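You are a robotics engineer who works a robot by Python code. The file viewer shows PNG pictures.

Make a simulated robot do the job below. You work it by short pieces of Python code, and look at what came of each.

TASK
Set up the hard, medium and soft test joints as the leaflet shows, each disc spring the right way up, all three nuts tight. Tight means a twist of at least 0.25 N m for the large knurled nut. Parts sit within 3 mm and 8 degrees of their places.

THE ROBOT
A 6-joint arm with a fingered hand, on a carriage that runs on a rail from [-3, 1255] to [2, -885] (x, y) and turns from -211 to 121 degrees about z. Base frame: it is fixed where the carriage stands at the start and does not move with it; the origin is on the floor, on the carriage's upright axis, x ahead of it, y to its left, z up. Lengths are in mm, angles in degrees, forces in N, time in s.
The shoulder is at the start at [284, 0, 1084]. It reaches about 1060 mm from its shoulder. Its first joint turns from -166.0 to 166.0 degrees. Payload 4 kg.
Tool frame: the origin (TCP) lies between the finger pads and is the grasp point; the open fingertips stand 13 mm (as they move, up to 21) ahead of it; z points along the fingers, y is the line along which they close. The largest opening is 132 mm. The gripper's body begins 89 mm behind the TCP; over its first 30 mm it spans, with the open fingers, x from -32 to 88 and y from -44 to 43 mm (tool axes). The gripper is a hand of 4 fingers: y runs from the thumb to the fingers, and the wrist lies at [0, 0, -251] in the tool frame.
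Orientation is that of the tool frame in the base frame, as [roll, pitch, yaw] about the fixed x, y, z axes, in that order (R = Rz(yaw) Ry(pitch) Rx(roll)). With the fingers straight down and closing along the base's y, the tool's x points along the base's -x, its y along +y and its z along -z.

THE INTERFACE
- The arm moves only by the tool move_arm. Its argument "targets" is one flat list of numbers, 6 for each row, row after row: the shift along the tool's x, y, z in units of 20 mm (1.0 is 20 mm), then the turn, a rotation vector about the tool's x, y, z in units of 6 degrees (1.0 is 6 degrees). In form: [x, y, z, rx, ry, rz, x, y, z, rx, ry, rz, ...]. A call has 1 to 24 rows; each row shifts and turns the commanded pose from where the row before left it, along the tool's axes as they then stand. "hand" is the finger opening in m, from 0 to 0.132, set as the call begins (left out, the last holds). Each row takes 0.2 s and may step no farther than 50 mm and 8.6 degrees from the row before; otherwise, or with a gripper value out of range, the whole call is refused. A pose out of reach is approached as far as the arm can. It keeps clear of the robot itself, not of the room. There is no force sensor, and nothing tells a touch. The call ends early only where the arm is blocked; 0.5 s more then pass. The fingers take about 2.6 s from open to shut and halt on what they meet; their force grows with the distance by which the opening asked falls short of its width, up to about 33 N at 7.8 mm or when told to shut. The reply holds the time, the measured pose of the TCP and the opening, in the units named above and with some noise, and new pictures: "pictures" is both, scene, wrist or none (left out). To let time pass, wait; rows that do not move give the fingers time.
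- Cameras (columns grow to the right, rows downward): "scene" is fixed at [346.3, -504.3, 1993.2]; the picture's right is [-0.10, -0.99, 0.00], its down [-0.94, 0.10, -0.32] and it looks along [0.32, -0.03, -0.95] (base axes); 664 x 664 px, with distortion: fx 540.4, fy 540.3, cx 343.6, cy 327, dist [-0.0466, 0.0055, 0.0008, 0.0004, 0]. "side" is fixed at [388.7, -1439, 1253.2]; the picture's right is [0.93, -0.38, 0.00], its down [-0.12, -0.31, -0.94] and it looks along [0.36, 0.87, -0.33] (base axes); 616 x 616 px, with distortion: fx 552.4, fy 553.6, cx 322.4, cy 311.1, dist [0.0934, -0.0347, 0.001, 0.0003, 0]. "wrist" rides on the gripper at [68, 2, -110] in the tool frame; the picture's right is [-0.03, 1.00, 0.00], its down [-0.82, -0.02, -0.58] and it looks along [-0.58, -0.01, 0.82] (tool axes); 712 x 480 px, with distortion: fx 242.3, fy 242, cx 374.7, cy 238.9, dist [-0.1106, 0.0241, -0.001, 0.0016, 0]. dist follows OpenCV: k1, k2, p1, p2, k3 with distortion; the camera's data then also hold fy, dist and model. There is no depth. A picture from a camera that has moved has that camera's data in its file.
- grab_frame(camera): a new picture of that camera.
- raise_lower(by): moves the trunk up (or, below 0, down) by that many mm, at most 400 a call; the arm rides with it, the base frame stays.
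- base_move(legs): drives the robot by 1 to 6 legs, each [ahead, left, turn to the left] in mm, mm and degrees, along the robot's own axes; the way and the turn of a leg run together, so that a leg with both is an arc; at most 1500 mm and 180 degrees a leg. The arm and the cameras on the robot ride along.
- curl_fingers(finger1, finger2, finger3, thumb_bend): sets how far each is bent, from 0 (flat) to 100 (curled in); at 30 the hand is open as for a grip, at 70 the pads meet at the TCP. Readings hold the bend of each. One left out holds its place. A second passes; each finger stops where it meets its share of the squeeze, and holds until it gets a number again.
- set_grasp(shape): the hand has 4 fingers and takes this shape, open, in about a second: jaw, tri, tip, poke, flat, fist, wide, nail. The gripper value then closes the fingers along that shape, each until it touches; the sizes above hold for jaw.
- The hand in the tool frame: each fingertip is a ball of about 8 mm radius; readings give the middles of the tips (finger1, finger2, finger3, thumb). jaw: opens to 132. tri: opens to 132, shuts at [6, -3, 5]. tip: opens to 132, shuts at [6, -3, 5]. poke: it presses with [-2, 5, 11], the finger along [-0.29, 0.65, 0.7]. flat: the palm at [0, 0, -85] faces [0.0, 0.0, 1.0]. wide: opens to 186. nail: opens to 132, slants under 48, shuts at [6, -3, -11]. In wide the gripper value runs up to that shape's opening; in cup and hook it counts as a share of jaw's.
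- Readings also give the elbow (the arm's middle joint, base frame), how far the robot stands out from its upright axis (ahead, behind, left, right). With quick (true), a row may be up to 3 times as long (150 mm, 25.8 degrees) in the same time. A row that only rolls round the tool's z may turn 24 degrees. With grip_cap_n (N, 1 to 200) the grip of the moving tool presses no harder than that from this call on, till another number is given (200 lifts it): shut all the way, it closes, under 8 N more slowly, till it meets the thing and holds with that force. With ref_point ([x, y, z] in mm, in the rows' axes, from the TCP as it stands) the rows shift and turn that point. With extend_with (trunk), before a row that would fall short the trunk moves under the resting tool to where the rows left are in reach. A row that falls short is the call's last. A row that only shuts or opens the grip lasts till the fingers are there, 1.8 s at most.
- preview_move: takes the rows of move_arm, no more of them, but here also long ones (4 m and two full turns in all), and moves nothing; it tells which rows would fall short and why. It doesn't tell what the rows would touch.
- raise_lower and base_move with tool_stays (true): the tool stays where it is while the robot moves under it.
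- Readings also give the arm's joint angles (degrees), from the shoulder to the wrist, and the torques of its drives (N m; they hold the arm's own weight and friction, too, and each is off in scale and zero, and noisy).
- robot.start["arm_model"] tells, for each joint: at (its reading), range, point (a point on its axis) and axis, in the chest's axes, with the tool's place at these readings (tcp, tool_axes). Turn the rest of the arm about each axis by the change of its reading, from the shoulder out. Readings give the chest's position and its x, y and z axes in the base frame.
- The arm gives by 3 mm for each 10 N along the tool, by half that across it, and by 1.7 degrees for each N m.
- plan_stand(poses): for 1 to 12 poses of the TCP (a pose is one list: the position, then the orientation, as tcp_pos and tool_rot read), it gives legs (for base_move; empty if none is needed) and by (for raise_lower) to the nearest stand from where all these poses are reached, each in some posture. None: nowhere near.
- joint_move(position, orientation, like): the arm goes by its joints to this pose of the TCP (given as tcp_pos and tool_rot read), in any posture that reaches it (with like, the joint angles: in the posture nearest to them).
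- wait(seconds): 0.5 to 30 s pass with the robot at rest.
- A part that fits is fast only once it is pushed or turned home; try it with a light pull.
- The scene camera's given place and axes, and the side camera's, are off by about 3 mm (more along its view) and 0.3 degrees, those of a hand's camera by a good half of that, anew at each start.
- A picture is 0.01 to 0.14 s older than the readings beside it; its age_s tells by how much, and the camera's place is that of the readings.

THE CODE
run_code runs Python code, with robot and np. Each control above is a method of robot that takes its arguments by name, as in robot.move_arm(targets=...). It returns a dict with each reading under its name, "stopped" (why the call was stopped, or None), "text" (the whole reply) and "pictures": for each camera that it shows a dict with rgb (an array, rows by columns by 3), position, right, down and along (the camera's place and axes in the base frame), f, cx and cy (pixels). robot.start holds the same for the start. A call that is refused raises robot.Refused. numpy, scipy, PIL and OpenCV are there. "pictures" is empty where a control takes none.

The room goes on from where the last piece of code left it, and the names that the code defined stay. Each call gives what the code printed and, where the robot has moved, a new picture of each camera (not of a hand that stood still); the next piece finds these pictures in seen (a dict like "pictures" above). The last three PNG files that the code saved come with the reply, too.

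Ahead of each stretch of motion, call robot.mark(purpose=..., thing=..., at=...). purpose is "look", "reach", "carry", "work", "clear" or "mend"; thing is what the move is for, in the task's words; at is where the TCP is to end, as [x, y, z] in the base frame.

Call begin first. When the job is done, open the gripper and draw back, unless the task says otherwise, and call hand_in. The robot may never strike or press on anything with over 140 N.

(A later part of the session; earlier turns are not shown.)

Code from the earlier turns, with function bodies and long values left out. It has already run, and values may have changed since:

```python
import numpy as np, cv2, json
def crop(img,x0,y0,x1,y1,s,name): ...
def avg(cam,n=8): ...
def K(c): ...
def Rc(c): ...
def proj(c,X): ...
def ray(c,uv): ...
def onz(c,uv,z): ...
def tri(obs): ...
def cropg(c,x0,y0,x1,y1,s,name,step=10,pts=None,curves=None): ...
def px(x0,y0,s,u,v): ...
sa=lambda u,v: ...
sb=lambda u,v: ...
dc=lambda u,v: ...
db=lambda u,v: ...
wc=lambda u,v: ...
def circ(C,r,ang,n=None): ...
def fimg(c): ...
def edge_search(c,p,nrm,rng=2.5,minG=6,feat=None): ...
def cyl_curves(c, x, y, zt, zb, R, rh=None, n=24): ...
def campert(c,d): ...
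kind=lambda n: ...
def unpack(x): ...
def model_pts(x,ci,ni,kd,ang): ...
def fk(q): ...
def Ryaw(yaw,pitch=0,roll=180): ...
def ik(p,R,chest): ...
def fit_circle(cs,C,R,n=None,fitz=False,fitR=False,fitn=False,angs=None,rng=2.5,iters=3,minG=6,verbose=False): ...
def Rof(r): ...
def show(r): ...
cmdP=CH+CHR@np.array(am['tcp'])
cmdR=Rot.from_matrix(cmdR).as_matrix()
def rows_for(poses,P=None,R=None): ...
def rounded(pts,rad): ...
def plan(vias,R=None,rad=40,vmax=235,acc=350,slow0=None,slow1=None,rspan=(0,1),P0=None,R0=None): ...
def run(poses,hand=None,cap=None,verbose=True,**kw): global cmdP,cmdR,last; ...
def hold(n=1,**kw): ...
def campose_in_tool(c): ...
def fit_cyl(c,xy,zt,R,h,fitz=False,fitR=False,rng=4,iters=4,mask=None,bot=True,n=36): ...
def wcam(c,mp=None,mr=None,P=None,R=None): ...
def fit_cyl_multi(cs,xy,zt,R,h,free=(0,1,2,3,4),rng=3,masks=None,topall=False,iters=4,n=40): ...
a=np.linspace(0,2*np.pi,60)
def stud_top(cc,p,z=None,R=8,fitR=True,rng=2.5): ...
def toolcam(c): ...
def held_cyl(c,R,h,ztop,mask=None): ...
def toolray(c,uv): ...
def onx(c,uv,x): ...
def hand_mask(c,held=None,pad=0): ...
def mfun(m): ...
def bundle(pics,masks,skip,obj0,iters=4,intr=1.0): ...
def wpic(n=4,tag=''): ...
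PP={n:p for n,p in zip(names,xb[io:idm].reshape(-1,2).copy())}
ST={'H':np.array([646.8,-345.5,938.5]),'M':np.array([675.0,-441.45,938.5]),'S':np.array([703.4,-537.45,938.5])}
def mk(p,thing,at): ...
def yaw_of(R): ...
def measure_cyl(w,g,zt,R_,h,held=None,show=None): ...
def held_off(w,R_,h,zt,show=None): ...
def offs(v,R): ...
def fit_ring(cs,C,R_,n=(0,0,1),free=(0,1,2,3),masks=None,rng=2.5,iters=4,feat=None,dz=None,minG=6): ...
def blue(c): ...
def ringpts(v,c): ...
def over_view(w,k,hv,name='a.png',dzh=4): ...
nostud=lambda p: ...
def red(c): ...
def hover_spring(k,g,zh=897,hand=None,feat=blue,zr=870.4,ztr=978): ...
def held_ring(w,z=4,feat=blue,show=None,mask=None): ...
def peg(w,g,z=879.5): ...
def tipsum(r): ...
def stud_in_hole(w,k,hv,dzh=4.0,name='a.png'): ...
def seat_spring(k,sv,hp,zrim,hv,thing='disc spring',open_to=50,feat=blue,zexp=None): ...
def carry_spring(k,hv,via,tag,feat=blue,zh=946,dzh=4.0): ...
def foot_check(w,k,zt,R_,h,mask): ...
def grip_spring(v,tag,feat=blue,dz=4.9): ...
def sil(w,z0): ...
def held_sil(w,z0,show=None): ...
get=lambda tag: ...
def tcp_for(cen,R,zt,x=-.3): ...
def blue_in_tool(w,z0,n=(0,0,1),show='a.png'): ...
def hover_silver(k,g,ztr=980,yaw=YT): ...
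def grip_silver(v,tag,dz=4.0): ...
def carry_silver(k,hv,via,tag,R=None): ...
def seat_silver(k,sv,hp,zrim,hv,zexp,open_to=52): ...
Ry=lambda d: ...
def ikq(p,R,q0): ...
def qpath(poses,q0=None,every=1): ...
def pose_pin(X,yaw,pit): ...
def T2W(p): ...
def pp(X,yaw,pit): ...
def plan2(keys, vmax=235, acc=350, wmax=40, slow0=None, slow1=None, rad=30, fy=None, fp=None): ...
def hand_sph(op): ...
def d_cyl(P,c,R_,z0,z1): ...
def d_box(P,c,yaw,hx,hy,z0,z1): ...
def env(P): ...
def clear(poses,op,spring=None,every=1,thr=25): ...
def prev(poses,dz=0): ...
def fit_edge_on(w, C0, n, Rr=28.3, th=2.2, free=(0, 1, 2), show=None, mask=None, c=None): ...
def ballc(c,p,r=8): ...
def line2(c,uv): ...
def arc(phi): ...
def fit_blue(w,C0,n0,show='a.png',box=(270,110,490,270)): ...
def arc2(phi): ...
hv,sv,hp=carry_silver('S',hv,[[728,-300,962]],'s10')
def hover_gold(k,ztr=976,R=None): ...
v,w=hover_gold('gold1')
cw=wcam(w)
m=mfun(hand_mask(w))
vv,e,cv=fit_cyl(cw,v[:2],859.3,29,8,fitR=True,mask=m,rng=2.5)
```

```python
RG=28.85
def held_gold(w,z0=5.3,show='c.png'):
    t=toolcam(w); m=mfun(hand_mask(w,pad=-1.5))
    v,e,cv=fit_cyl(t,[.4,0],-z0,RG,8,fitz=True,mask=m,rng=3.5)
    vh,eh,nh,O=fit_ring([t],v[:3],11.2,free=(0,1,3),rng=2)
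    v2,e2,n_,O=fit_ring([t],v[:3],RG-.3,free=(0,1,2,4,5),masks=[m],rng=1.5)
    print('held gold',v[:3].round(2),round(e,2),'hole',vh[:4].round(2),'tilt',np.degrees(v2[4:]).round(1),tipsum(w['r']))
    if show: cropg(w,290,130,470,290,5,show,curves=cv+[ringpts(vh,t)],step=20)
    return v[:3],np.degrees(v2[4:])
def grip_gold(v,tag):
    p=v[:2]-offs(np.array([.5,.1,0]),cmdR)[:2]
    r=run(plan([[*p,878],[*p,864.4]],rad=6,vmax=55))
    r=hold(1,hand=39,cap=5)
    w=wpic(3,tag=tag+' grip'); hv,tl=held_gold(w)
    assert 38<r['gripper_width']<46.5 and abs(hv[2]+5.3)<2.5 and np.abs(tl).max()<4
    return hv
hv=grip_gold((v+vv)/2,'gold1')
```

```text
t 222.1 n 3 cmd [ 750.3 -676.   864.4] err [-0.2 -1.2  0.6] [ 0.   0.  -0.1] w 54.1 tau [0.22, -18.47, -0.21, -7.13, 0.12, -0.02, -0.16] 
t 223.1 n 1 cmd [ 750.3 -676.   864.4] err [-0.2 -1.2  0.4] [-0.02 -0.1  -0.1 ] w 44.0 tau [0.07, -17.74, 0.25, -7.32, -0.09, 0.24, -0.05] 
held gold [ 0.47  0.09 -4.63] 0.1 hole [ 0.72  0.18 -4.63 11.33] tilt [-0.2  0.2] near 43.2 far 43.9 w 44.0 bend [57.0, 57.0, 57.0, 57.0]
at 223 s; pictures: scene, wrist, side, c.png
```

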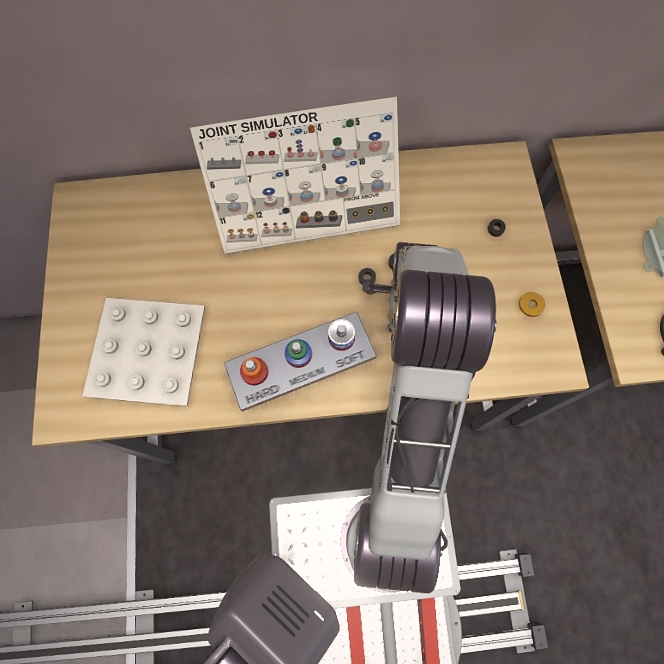

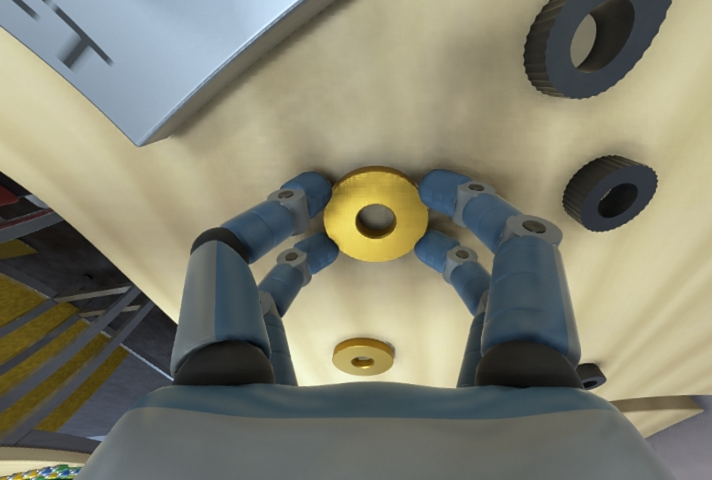

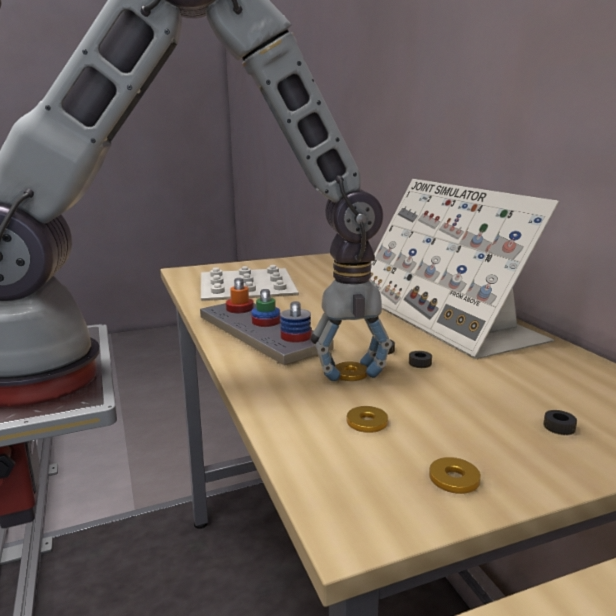

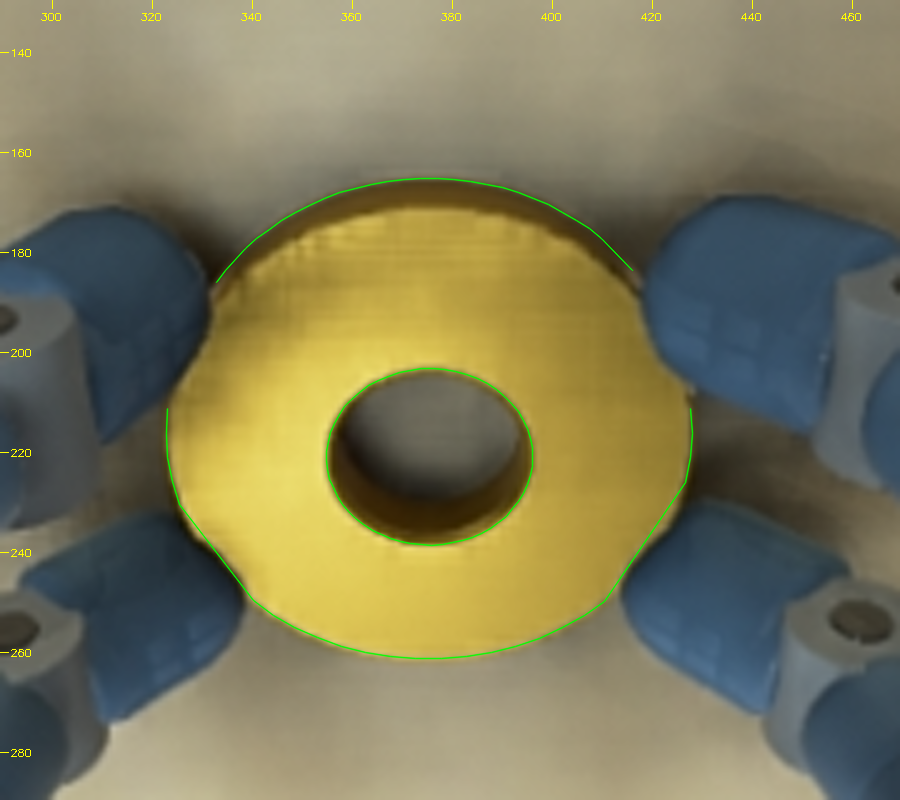

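```python
def carry_gold(k,hv,via,tag):
    t2=ST[k][:2]+[.3,.3]-offs(hv,cmdR)[:2]
    mk('carry','gold washer',[*t2,931])
    r=run(plan([[*cmdP[:2],935]]+via+[[*t2,976],[*t2,955]],rad=[45]+[50]*(len(via)-1)+[40,16],vmax=200,acc=260,slow0=(7,28)) if via else
          plan([[*cmdP[:2],974],[*t2,974],[*t2,955]],rad=[55,16],vmax=200,acc=260,slow0=(7,28)))
    w=wpic(tag=tag+' over '+k); hv,tl=held_gold(w,-hv[2],show=None); cw=wcam(w); t=toolcam(w)
    hs=[proj(t,circ(hv-[0,0,d],10.3,a)).astype(np.float32) for d in(0,8)]
    inside=lambda p:np.array([all(cv2.pointPolygonTest(h,(float(u),float(v)),False)>0 for h in hs) for u,v in p])
    sv,e,n_,O=fit_ring([cw],ST[k],8,free=(0,1),masks=[inside],rng=2.5,minG=3); hp=w['P']+offs(hv,w['R'])
    print('stud',sv[:2].round(2),round(e,2),n_,'hole at',hp.round(2))
    cropg(w,310,140,445,275,7,'a.png',curves=[ringpts(sv,cw),proj(t,circ(hv,11.2,a))])
    return hv,sv,hp
hv,sv,hp=carry_gold('S',hv,[],'gold1')
```

```text
t 225.9 n 11 cmd [ 703.5 -537.4  955. ] err [-0.8 -0.6  0.2] [ 0.   0.  -0.1] w 43.9 tau [0.87, -15.22, -0.16, -9.54, 0.07, 0.13, -0.14] 
held gold [ 0.49  0.15 -5.38] 0.15 hole [ 1.16 -0.02 -5.38 11.  ] tilt [0.8 0.2] near 42.2 far 43.9 w 43.9 bend [57.0, 57.0, 57.0, 57.0]
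stud [ 702.82 -538.48] 0.18 51 hole at [ 703.56 -537.94  949.62]
at 226 s; pictures: scene, wrist, side, a.png
```

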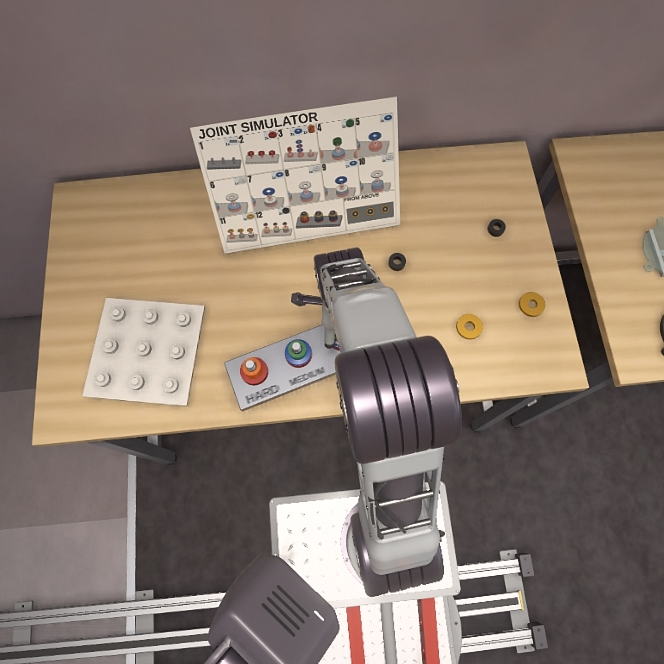

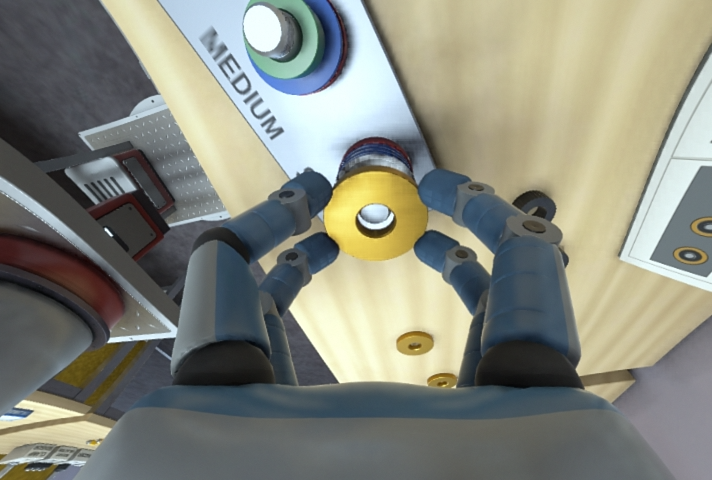

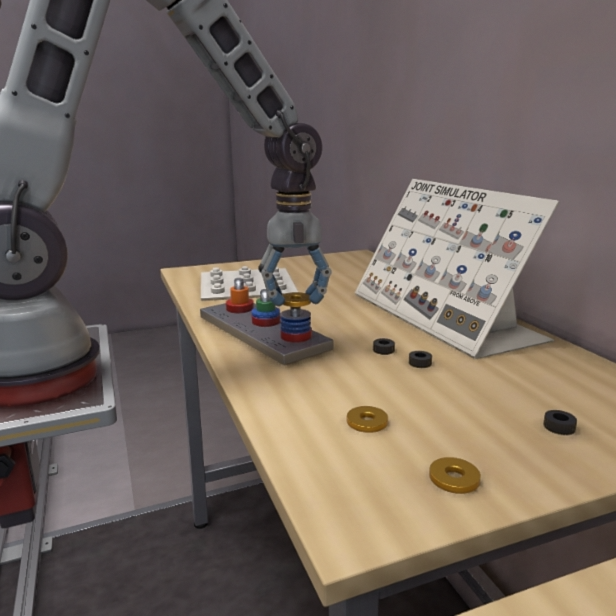

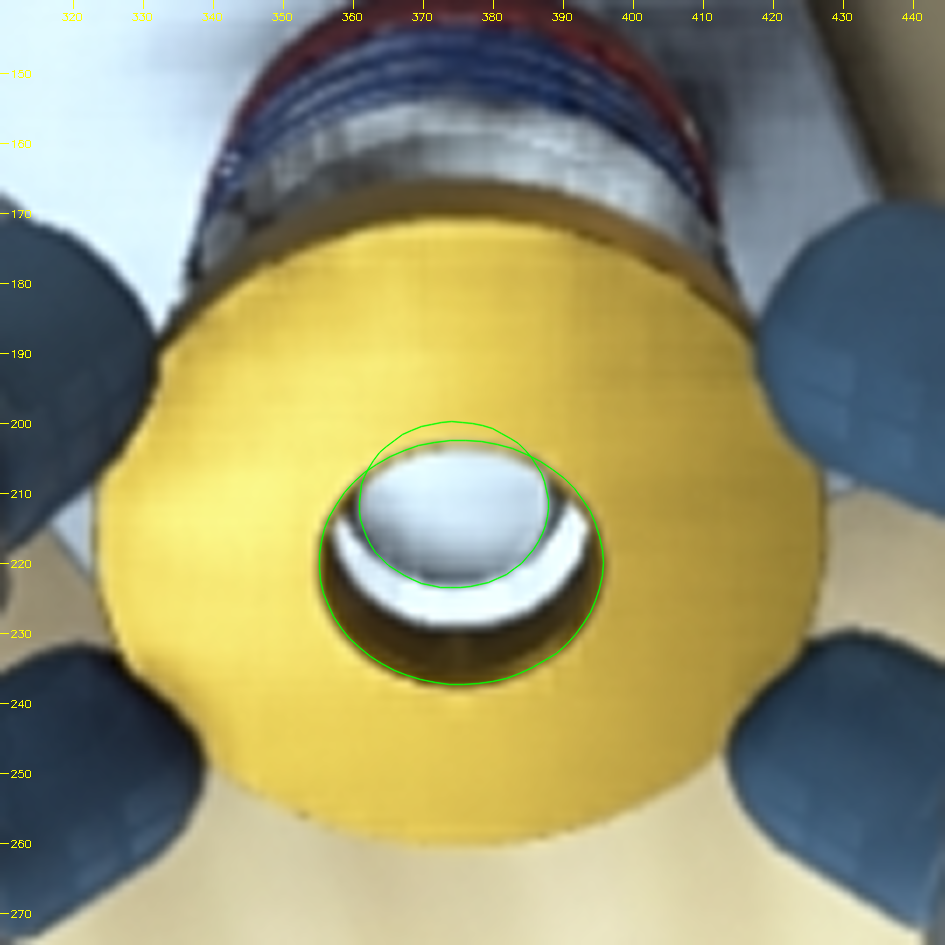

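```python
def seat_gold(k,sv,hp,hv,ztop):
    t2=cmdP[:2]+(sv[:2]-hp[:2]); zt=ztop-hv[2]+0.7
    r=run(plan([[*t2,cmdP[2]-1.5],[*t2,zt]],rad=1,vmax=55,slow0=(10,24)))
    mk('clear','gold washer',[*t2,970]); r=hold(1,hand=54)
    w=wpic(tag='gold on '+k); cw=wcam(w); mm=mfun(hand_mask(w))
    v,e,cv=fit_cyl(cw,ST[k][:2],ztop,RG,8,fitz=True,mask=mm,rng=2.5); print('seated',v.round(2),round(e,2))
    cropg(w,290,130,470,310,5,'b.png',curves=cv,step=20); return v
vS=seat_gold('S',sv,hp,hv,926.5)
```

```text
t 227.0 n 4 cmd [ 702.8 -538.   932.6] err [ 0.1  0.4 -1.7] [ 0.   0.  -0.1] w 43.4 tau [0.31, -15.67, -0.14, -8.15, -0.02, 0.19, -0.13] 
t 228.3 n 1 cmd [ 702.8 -538.   932.6] err [ 0.2  0.4 -1.6] [ 0.   0.  -0.1] w 53.1 tau [0.4, -14.62, -0.06, -8.14, -0.04, 0.05, -0.06] 
seated [ 702.78 -538.32  926.51   28.85] 0.19
at 228 s; pictures: scene, wrist, side, b.png
```

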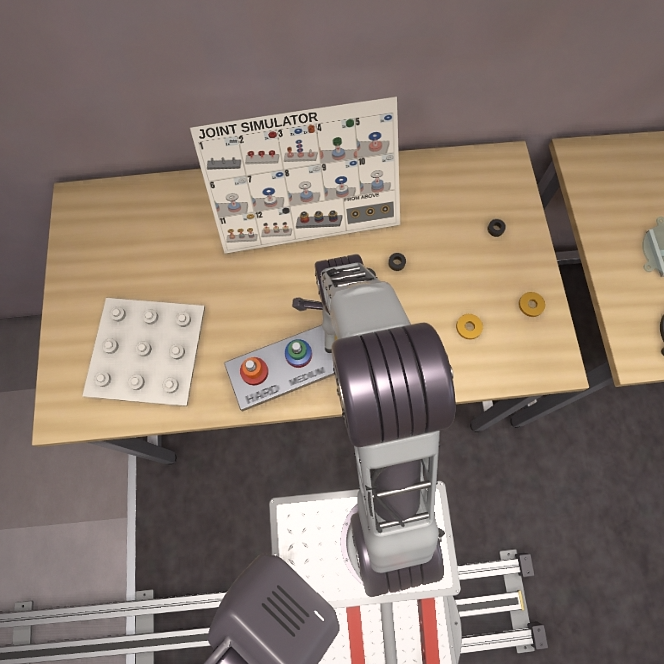

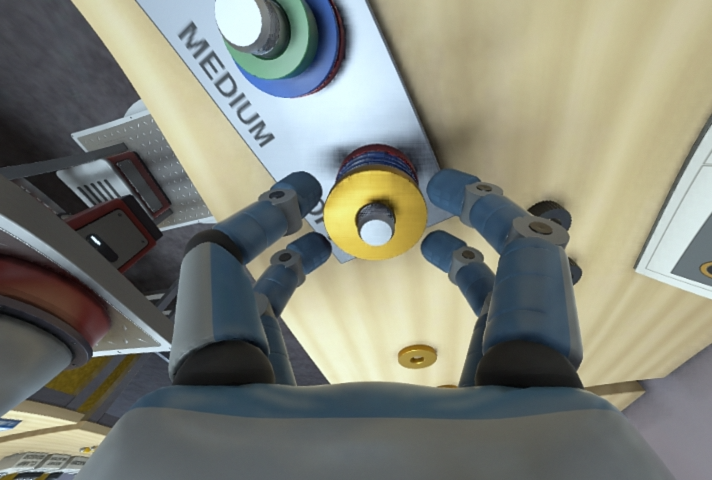

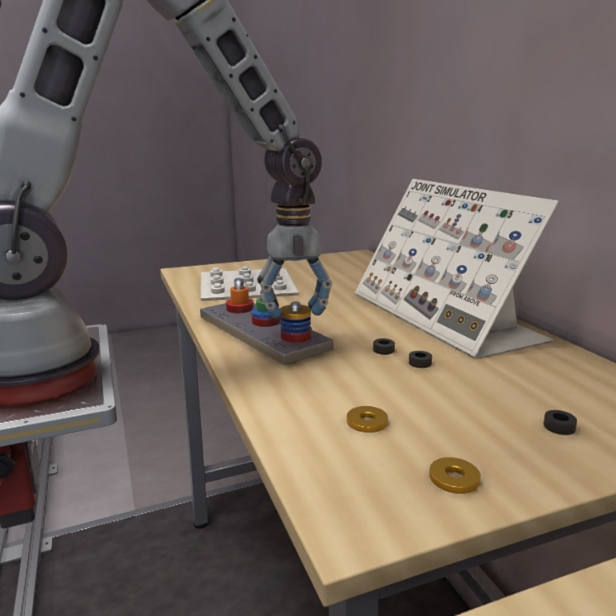

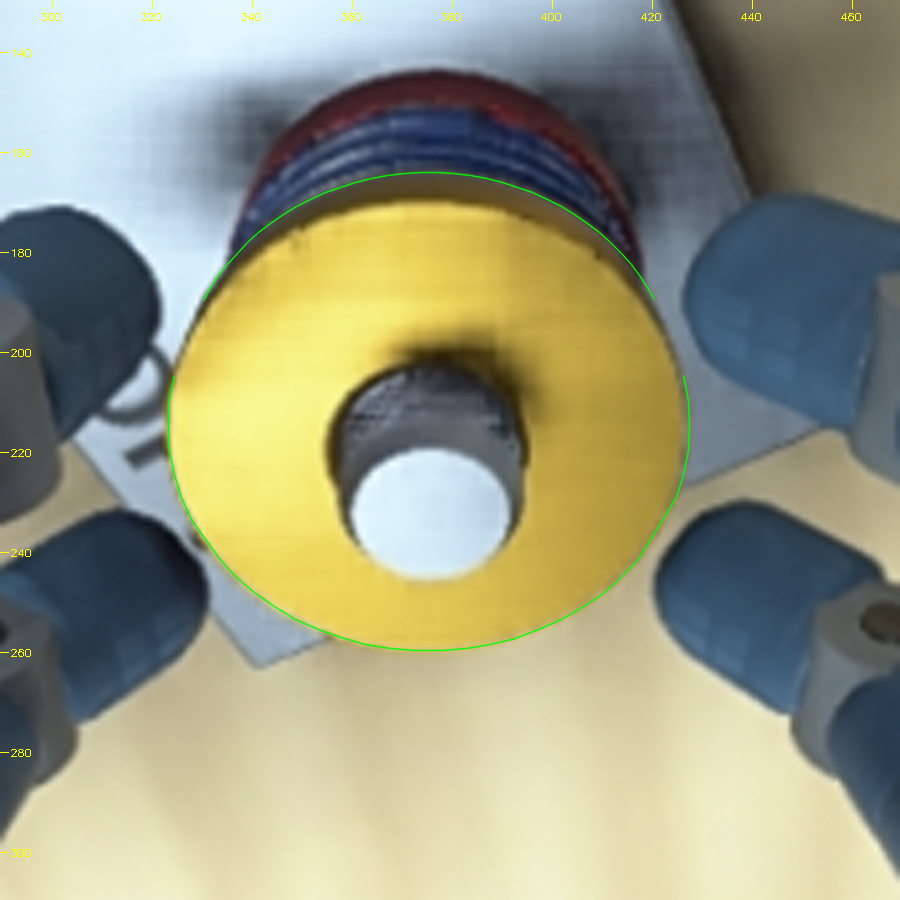

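```python
def hover_gold(k,ztr=972,R=None):
    g=PP[k]+[-.3,-.6]; mk('reach','gold washer',[*g,865])
    run(plan([[*cmdP[:2],ztr],[*g,ztr-10],[*g,888]],R,rad=[28,65],rspan=(.2,.85)))
    w=wpic(tag=k+' hover'); v=measure_cyl(w,g,859.3,RG,8,show='b.png'); assert np.linalg.norm(v[:2]-g)<3 and abs(v[2]-859.3)<1.6
    return v,w
v,w=hover_gold('gold2')
hv=grip_gold(v,'gold2')
hv,sv,hp=carry_gold('H',hv,[[700,-640,972]],'gold2')
```

```text
t 230.9 n 11 cmd [ 707.3 -825.1  888. ] err [-1.7 -1.2 -0.1] [ 0.   0.  -0.1] w 53.5 tau [0.3, -18.63, -0.06, -7.94, -0.05, 0.0, -0.05] 
measured [ 707.45 -824.54  859.43   28.85] res 0.12 shift [0.2 0.5]
t 231.9 n 3 cmd [ 707.4 -824.   864.4] err [-0.5 -0.7  1.2] [ 0.   0.  -0.1] w 53.4 tau [0.72, -18.1, 0.12, -6.97, 0.01, 0.02, -0.15] 
t 232.8 n 1 cmd [ 707.4 -824.   864.4] err [-0.7 -0.7  1. ] [ 0.   0.  -0.1] w 43.6 tau [0.28, -18.17, -0.24, -7.15, -0.03, 0.03, -0.08] 
held gold [ 0.15  0.09 -4.93] 0.09 hole [ 0.39  0.18 -4.93 11.34] tilt [ 0.  -0.5] near 42.1 far 42.7 w 43.6 bend [57.0, 57.0, 57.0, 57.0]
t 237.0 n 19 cmd [ 646.7 -345.5  955. ] err [-0.  -0.8 -0.2] [-0.1   0.02 -0.1 ] w 44.0 tau [0.96, -15.52, 0.13, -9.11, 0.08, -0.03, -0.19] 
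held gold [ 0.07  0.3  -5.66] 0.07 hole [ 0.52  0.2  -5.66 11.29] tilt [ 1.  -0.4] near 42.1 far 42.7 w 44.0 bend [57.0, 57.0, 57.0, 57.0]
stud [ 647.25 -346.58] 0.11 53 hole at [ 647.02 -345.65  949.34]
at 237 s; pictures: scene, wrist, side, b.png, c.png, a.png
```

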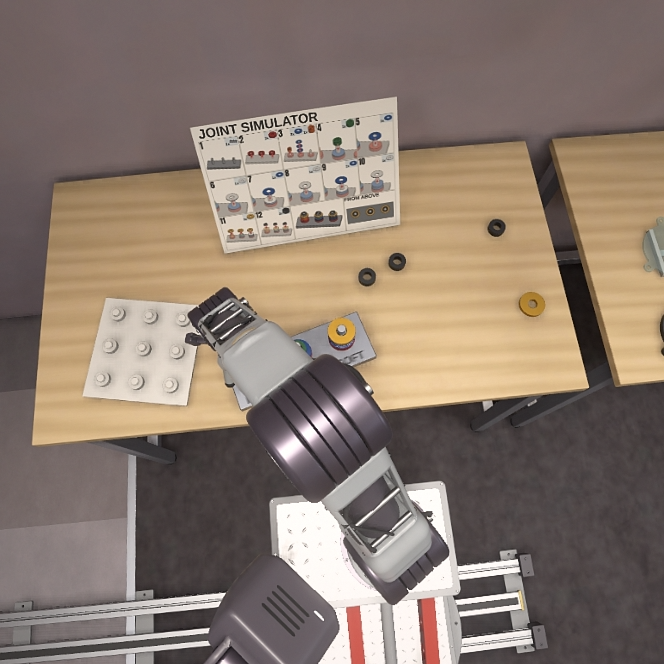

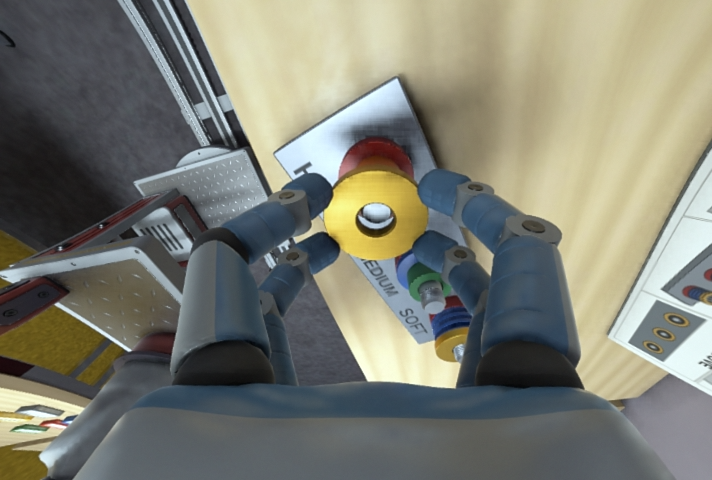

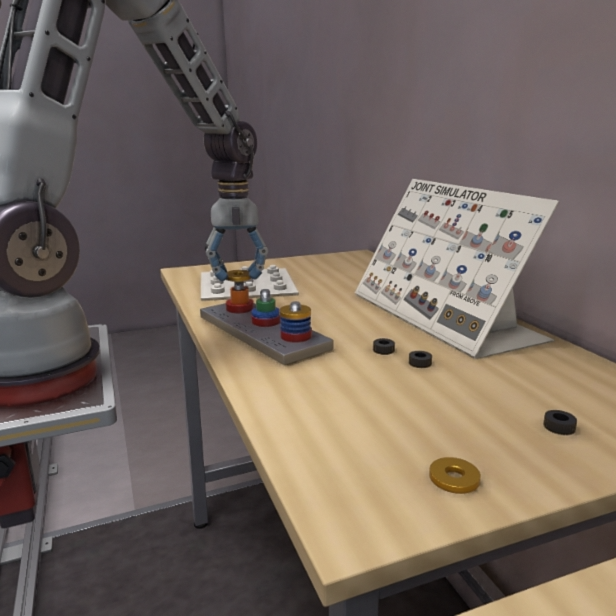

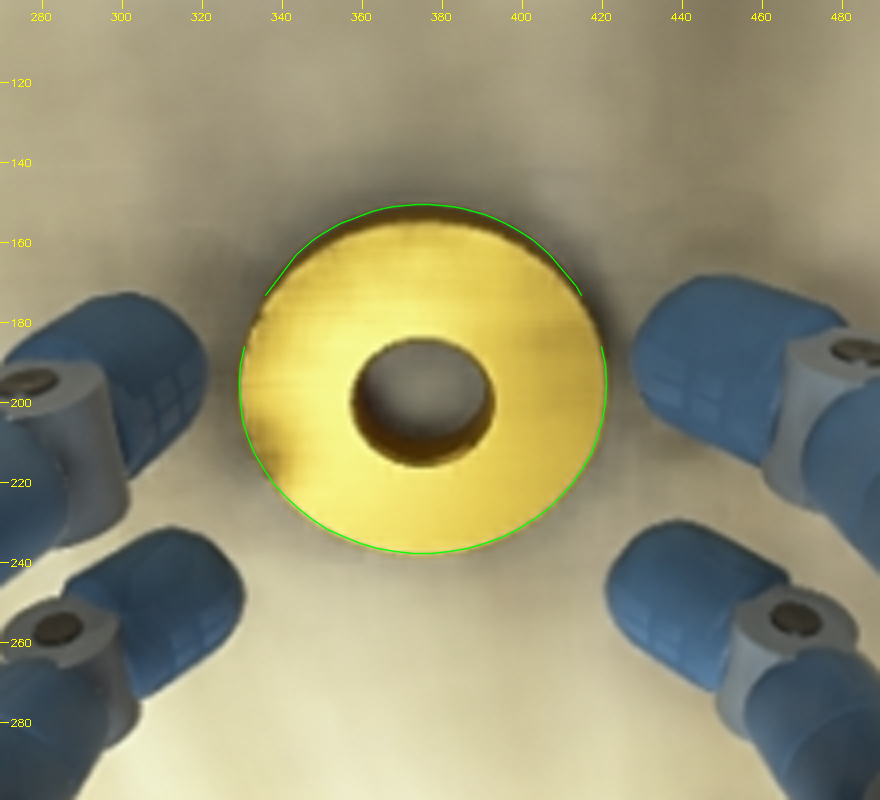

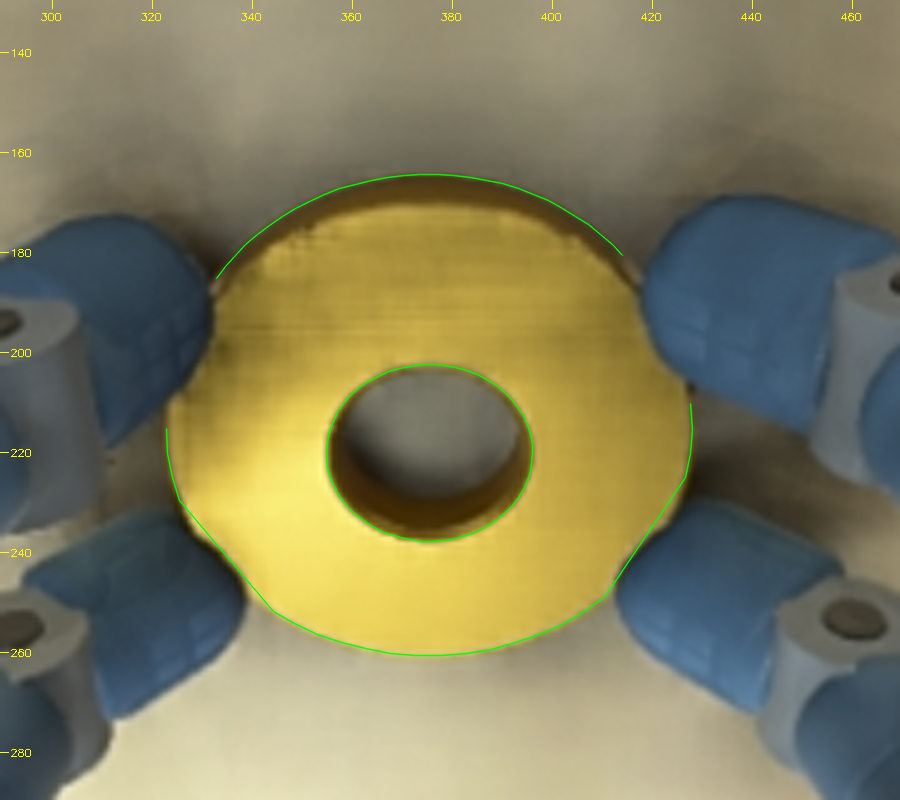

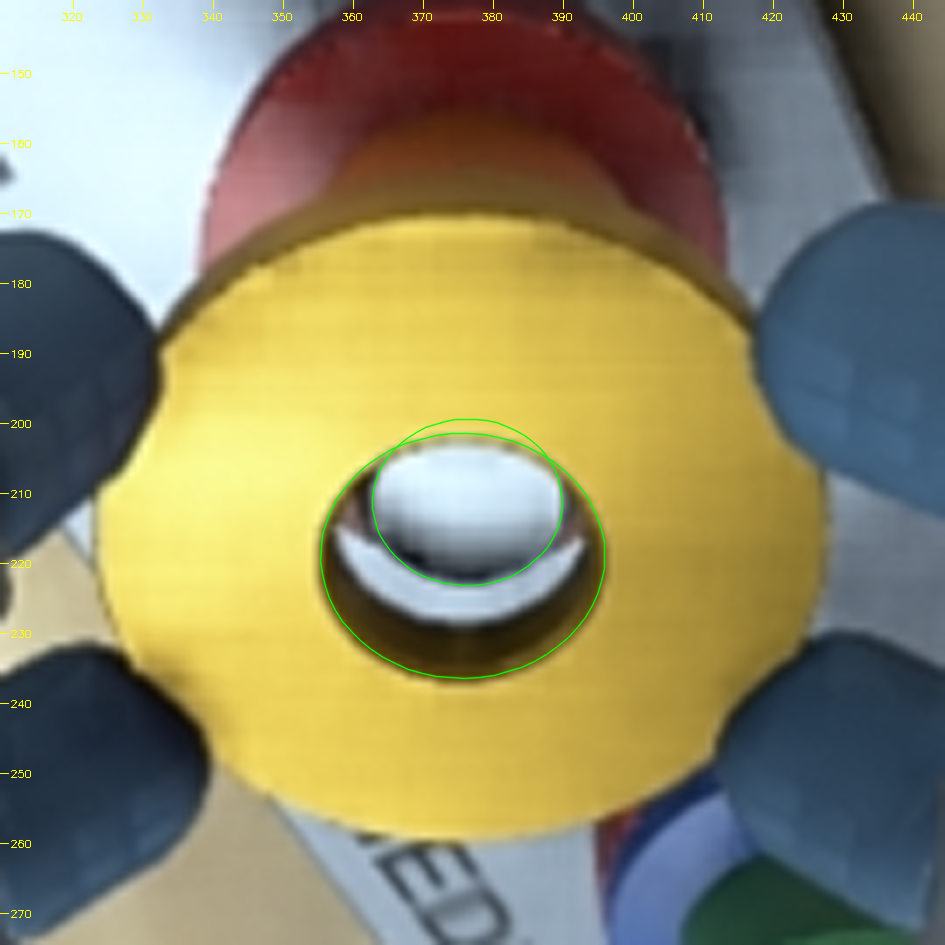

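```python
vH=seat_gold('H',sv,hp,hv,925.3)
```

```text
t 238.1 n 4 cmd [ 647.  -346.5  931.7] err [-1.  -0.9  0.1] [-0.1   0.02 -0.1 ] w 44.0 tau [0.44, -15.41, 0.12, -8.27, -0.09, 0.13, -0.05] 
t 239.3 n 1 cmd [ 647.  -346.5  931.7] err [-1.2 -1.3 -0.3] [ 0.   0.  -0.1] w 52.9 tau [0.19, -15.01, 0.01, -8.41, 0.0, 0.04, -0.1] 
seated [ 647.2  -346.28  927.65   28.85] 0.09
at 239 s; pictures: scene, wrist, side, b.png
```

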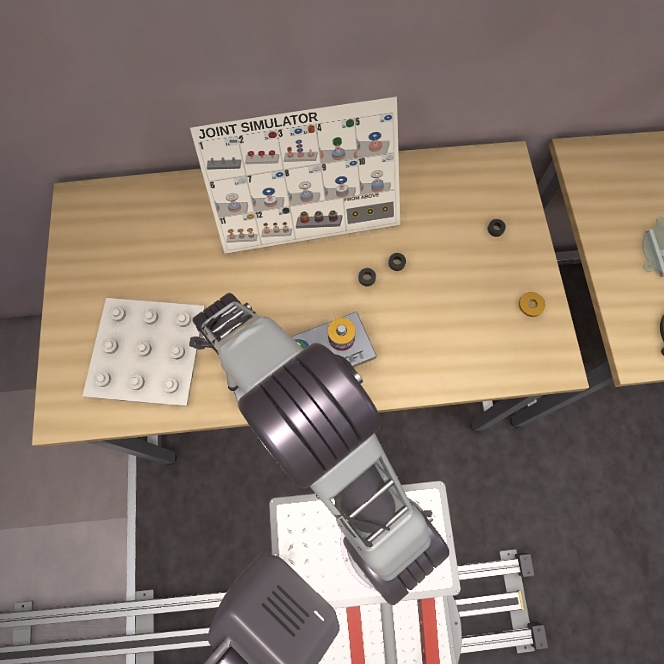

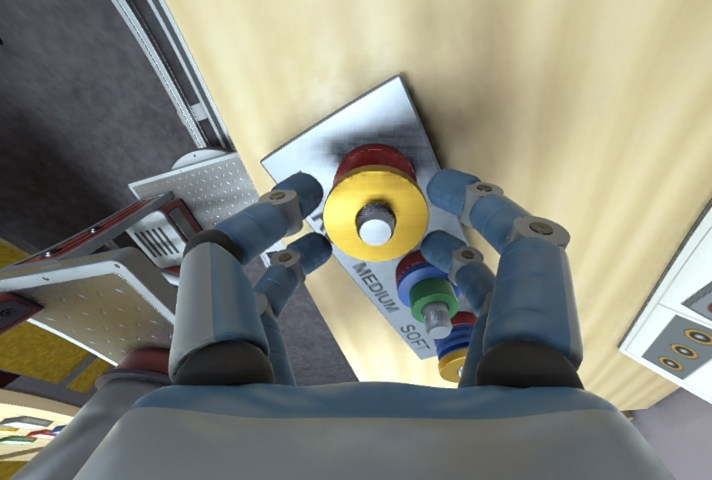

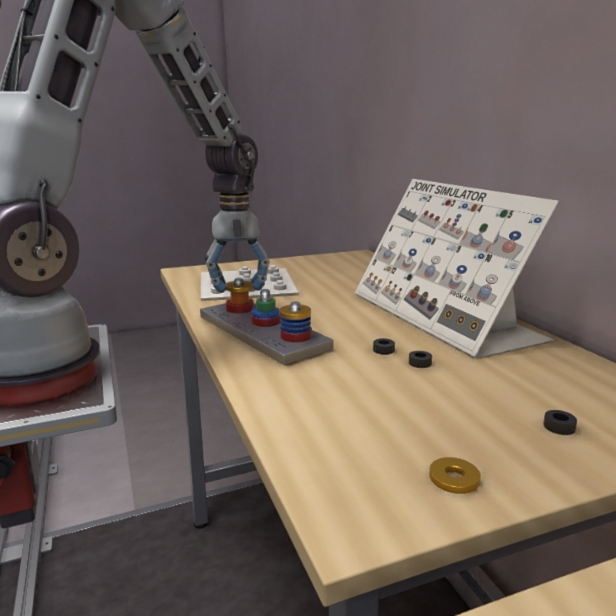

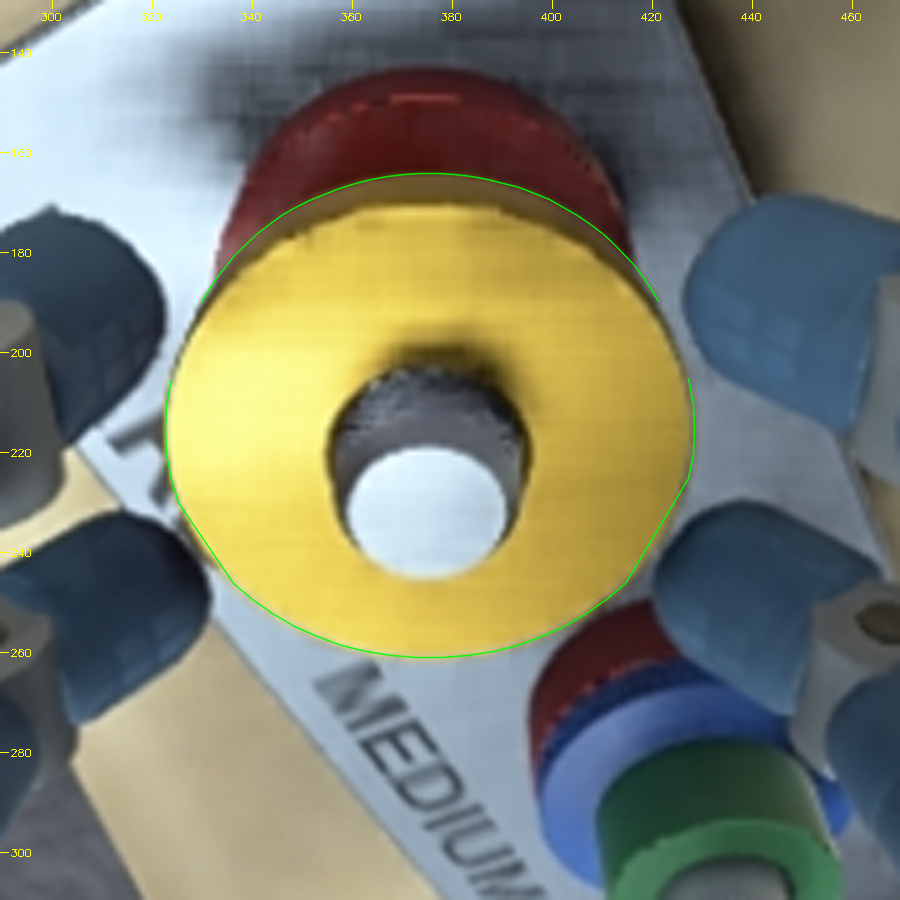

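```python
v,w=hover_gold('gold3',ztr=976)
hv=grip_gold(v,'gold3')
hv,sv,hp=carry_gold('M',hv,[[712,-680,972]],'gold3')
```

```text
t 243.6 n 19 cmd [ 746.3 -977.2  888. ] err [-0.8 -0.9  1.2] [ 0.   0.  -0.1] w 53.9 tau [0.51, -23.28, -0.25, -9.3, 0.01, 0.04, -0.06] 
measured [ 744.51 -979.47  855.46   28.85] res 0.43 shift [-1.8 -2.3]
Traceback (most recent call last):
  File "code114", line 1, in <module>
    v,w=hover_gold('gold3',ztr=976)
        ~~~~~~~~~~^^^^^^^^^^^^^^^^^
  File "code112", line 4, in hover_gold
    w=wpic(tag=k+' hover'); v=measure_cyl(w,g,859.3,RG,8,show='b.png'); assert np.linalg.norm(v[:2]-g)<3 and abs(v[2]-859.3)<1.6
                                                                               ^^^^^^^^^^^^^^^^^^^^^^^^^^^^^^^^^^^^^^^^^^^^^^^^^
AssertionError
at 244 s; pictures: scene, wrist, side, b.png
```

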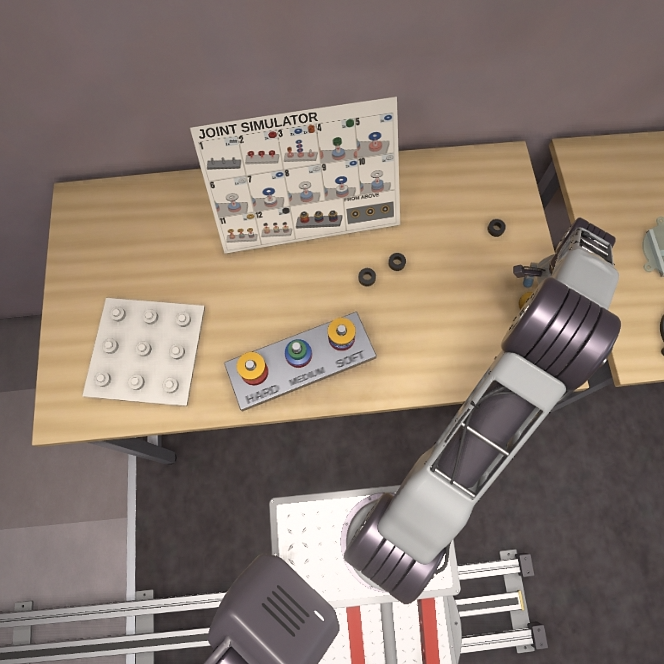

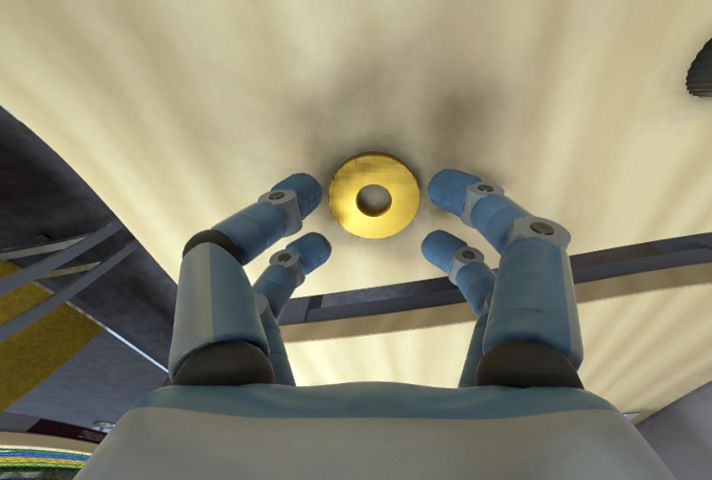

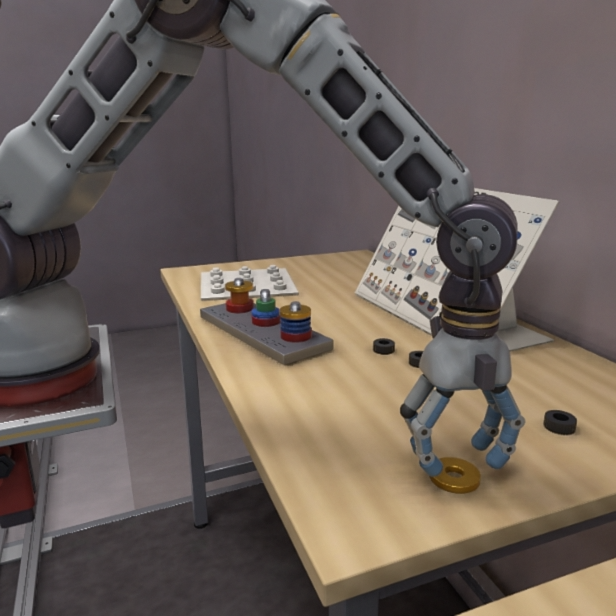

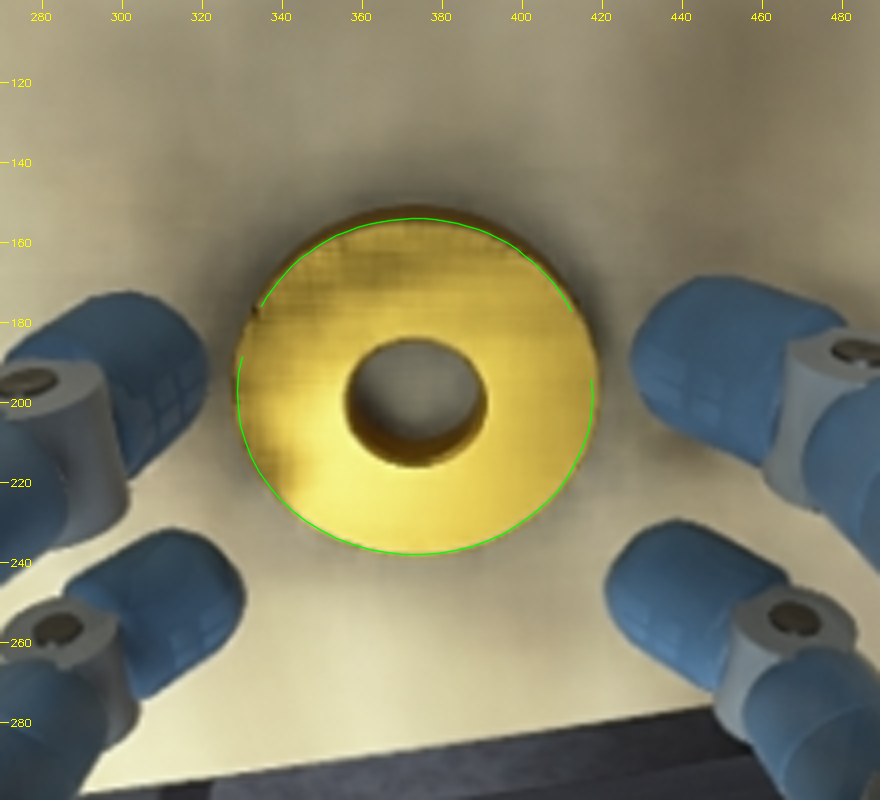

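```python
w=get('gold3 hover'); cw=wcam(w)
vh,eh,nh,O=fit_ring([cw],[*PP['gold3'],859.3],11.3,free=(0,1),rng=3); print(vh[:4].round(2),eh)
v,e,cv=fit_cyl(cw,vh[:2],859.3,RG,8,fitz=True,mask=mfun(hand_mask(w)),rng=1.2); print(v.round(2),e)
assert np.linalg.norm(v[:2]-vh[:2])<1 and abs(v[2]-859.3)<1.5
hv=grip_gold(v,'gold3')
hv,sv,hp=carry_gold('M',hv,[[712,-680,972]],'gold3')
```

```text
[ 745.26 -976.73  859.3    11.3 ] 0.08003922117565514
[ 745.21 -976.42  859.44   28.85] 0.1623456343555697
t 244.5 n 3 cmd [ 745.2 -975.9  864.4] err [-0.6 -0.8 -0.2] [ 0.   0.  -0.1] w 53.9 tau [0.35, -23.57, -0.19, -9.35, 0.01, 0.05, -0.09] 
t 245.3 n 1 cmd [ 745.2 -975.9  864.4] err [-0.7 -0.7 -0.2] [ 0.   0.  -0.1] w 44.2 tau [0.32, -23.22, 0.19, -9.91, -0.02, 0.12, -0.09] 
held gold [ 0.23  0.13 -5.01] 0.08 hole [ 0.5   0.19 -5.01 11.34] tilt [-0.4 -0.2] near 44.1 far 44.3 w 44.2 bend [57.0, 57.0, 57.0, 57.0]
t 249.7 n 20 cmd [ 675.8 -441.4  955. ] err [-0.1 -0.8 -0.5] [-0.1   0.02 -0.1 ] w 38.9 tau [0.85, -13.65, 0.01, -8.69, 0.08, 0.02, -0.13] 
held gold [-1.65 -0.01 -3.87] 0.37 hole [-4.34 -0.18 -3.87  8.4 ] tilt [ 5.7 -2.2] near 37.6 far 38.1 w 38.9 bend [58.0, 58.0, 58.0, 58.0]
stud [ 674.24 -442.78] 0.07 67 hole at [ 676.1  -439.83  951.13]
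at 250 s; pictures: scene, wrist, side, c.png, a.png
```

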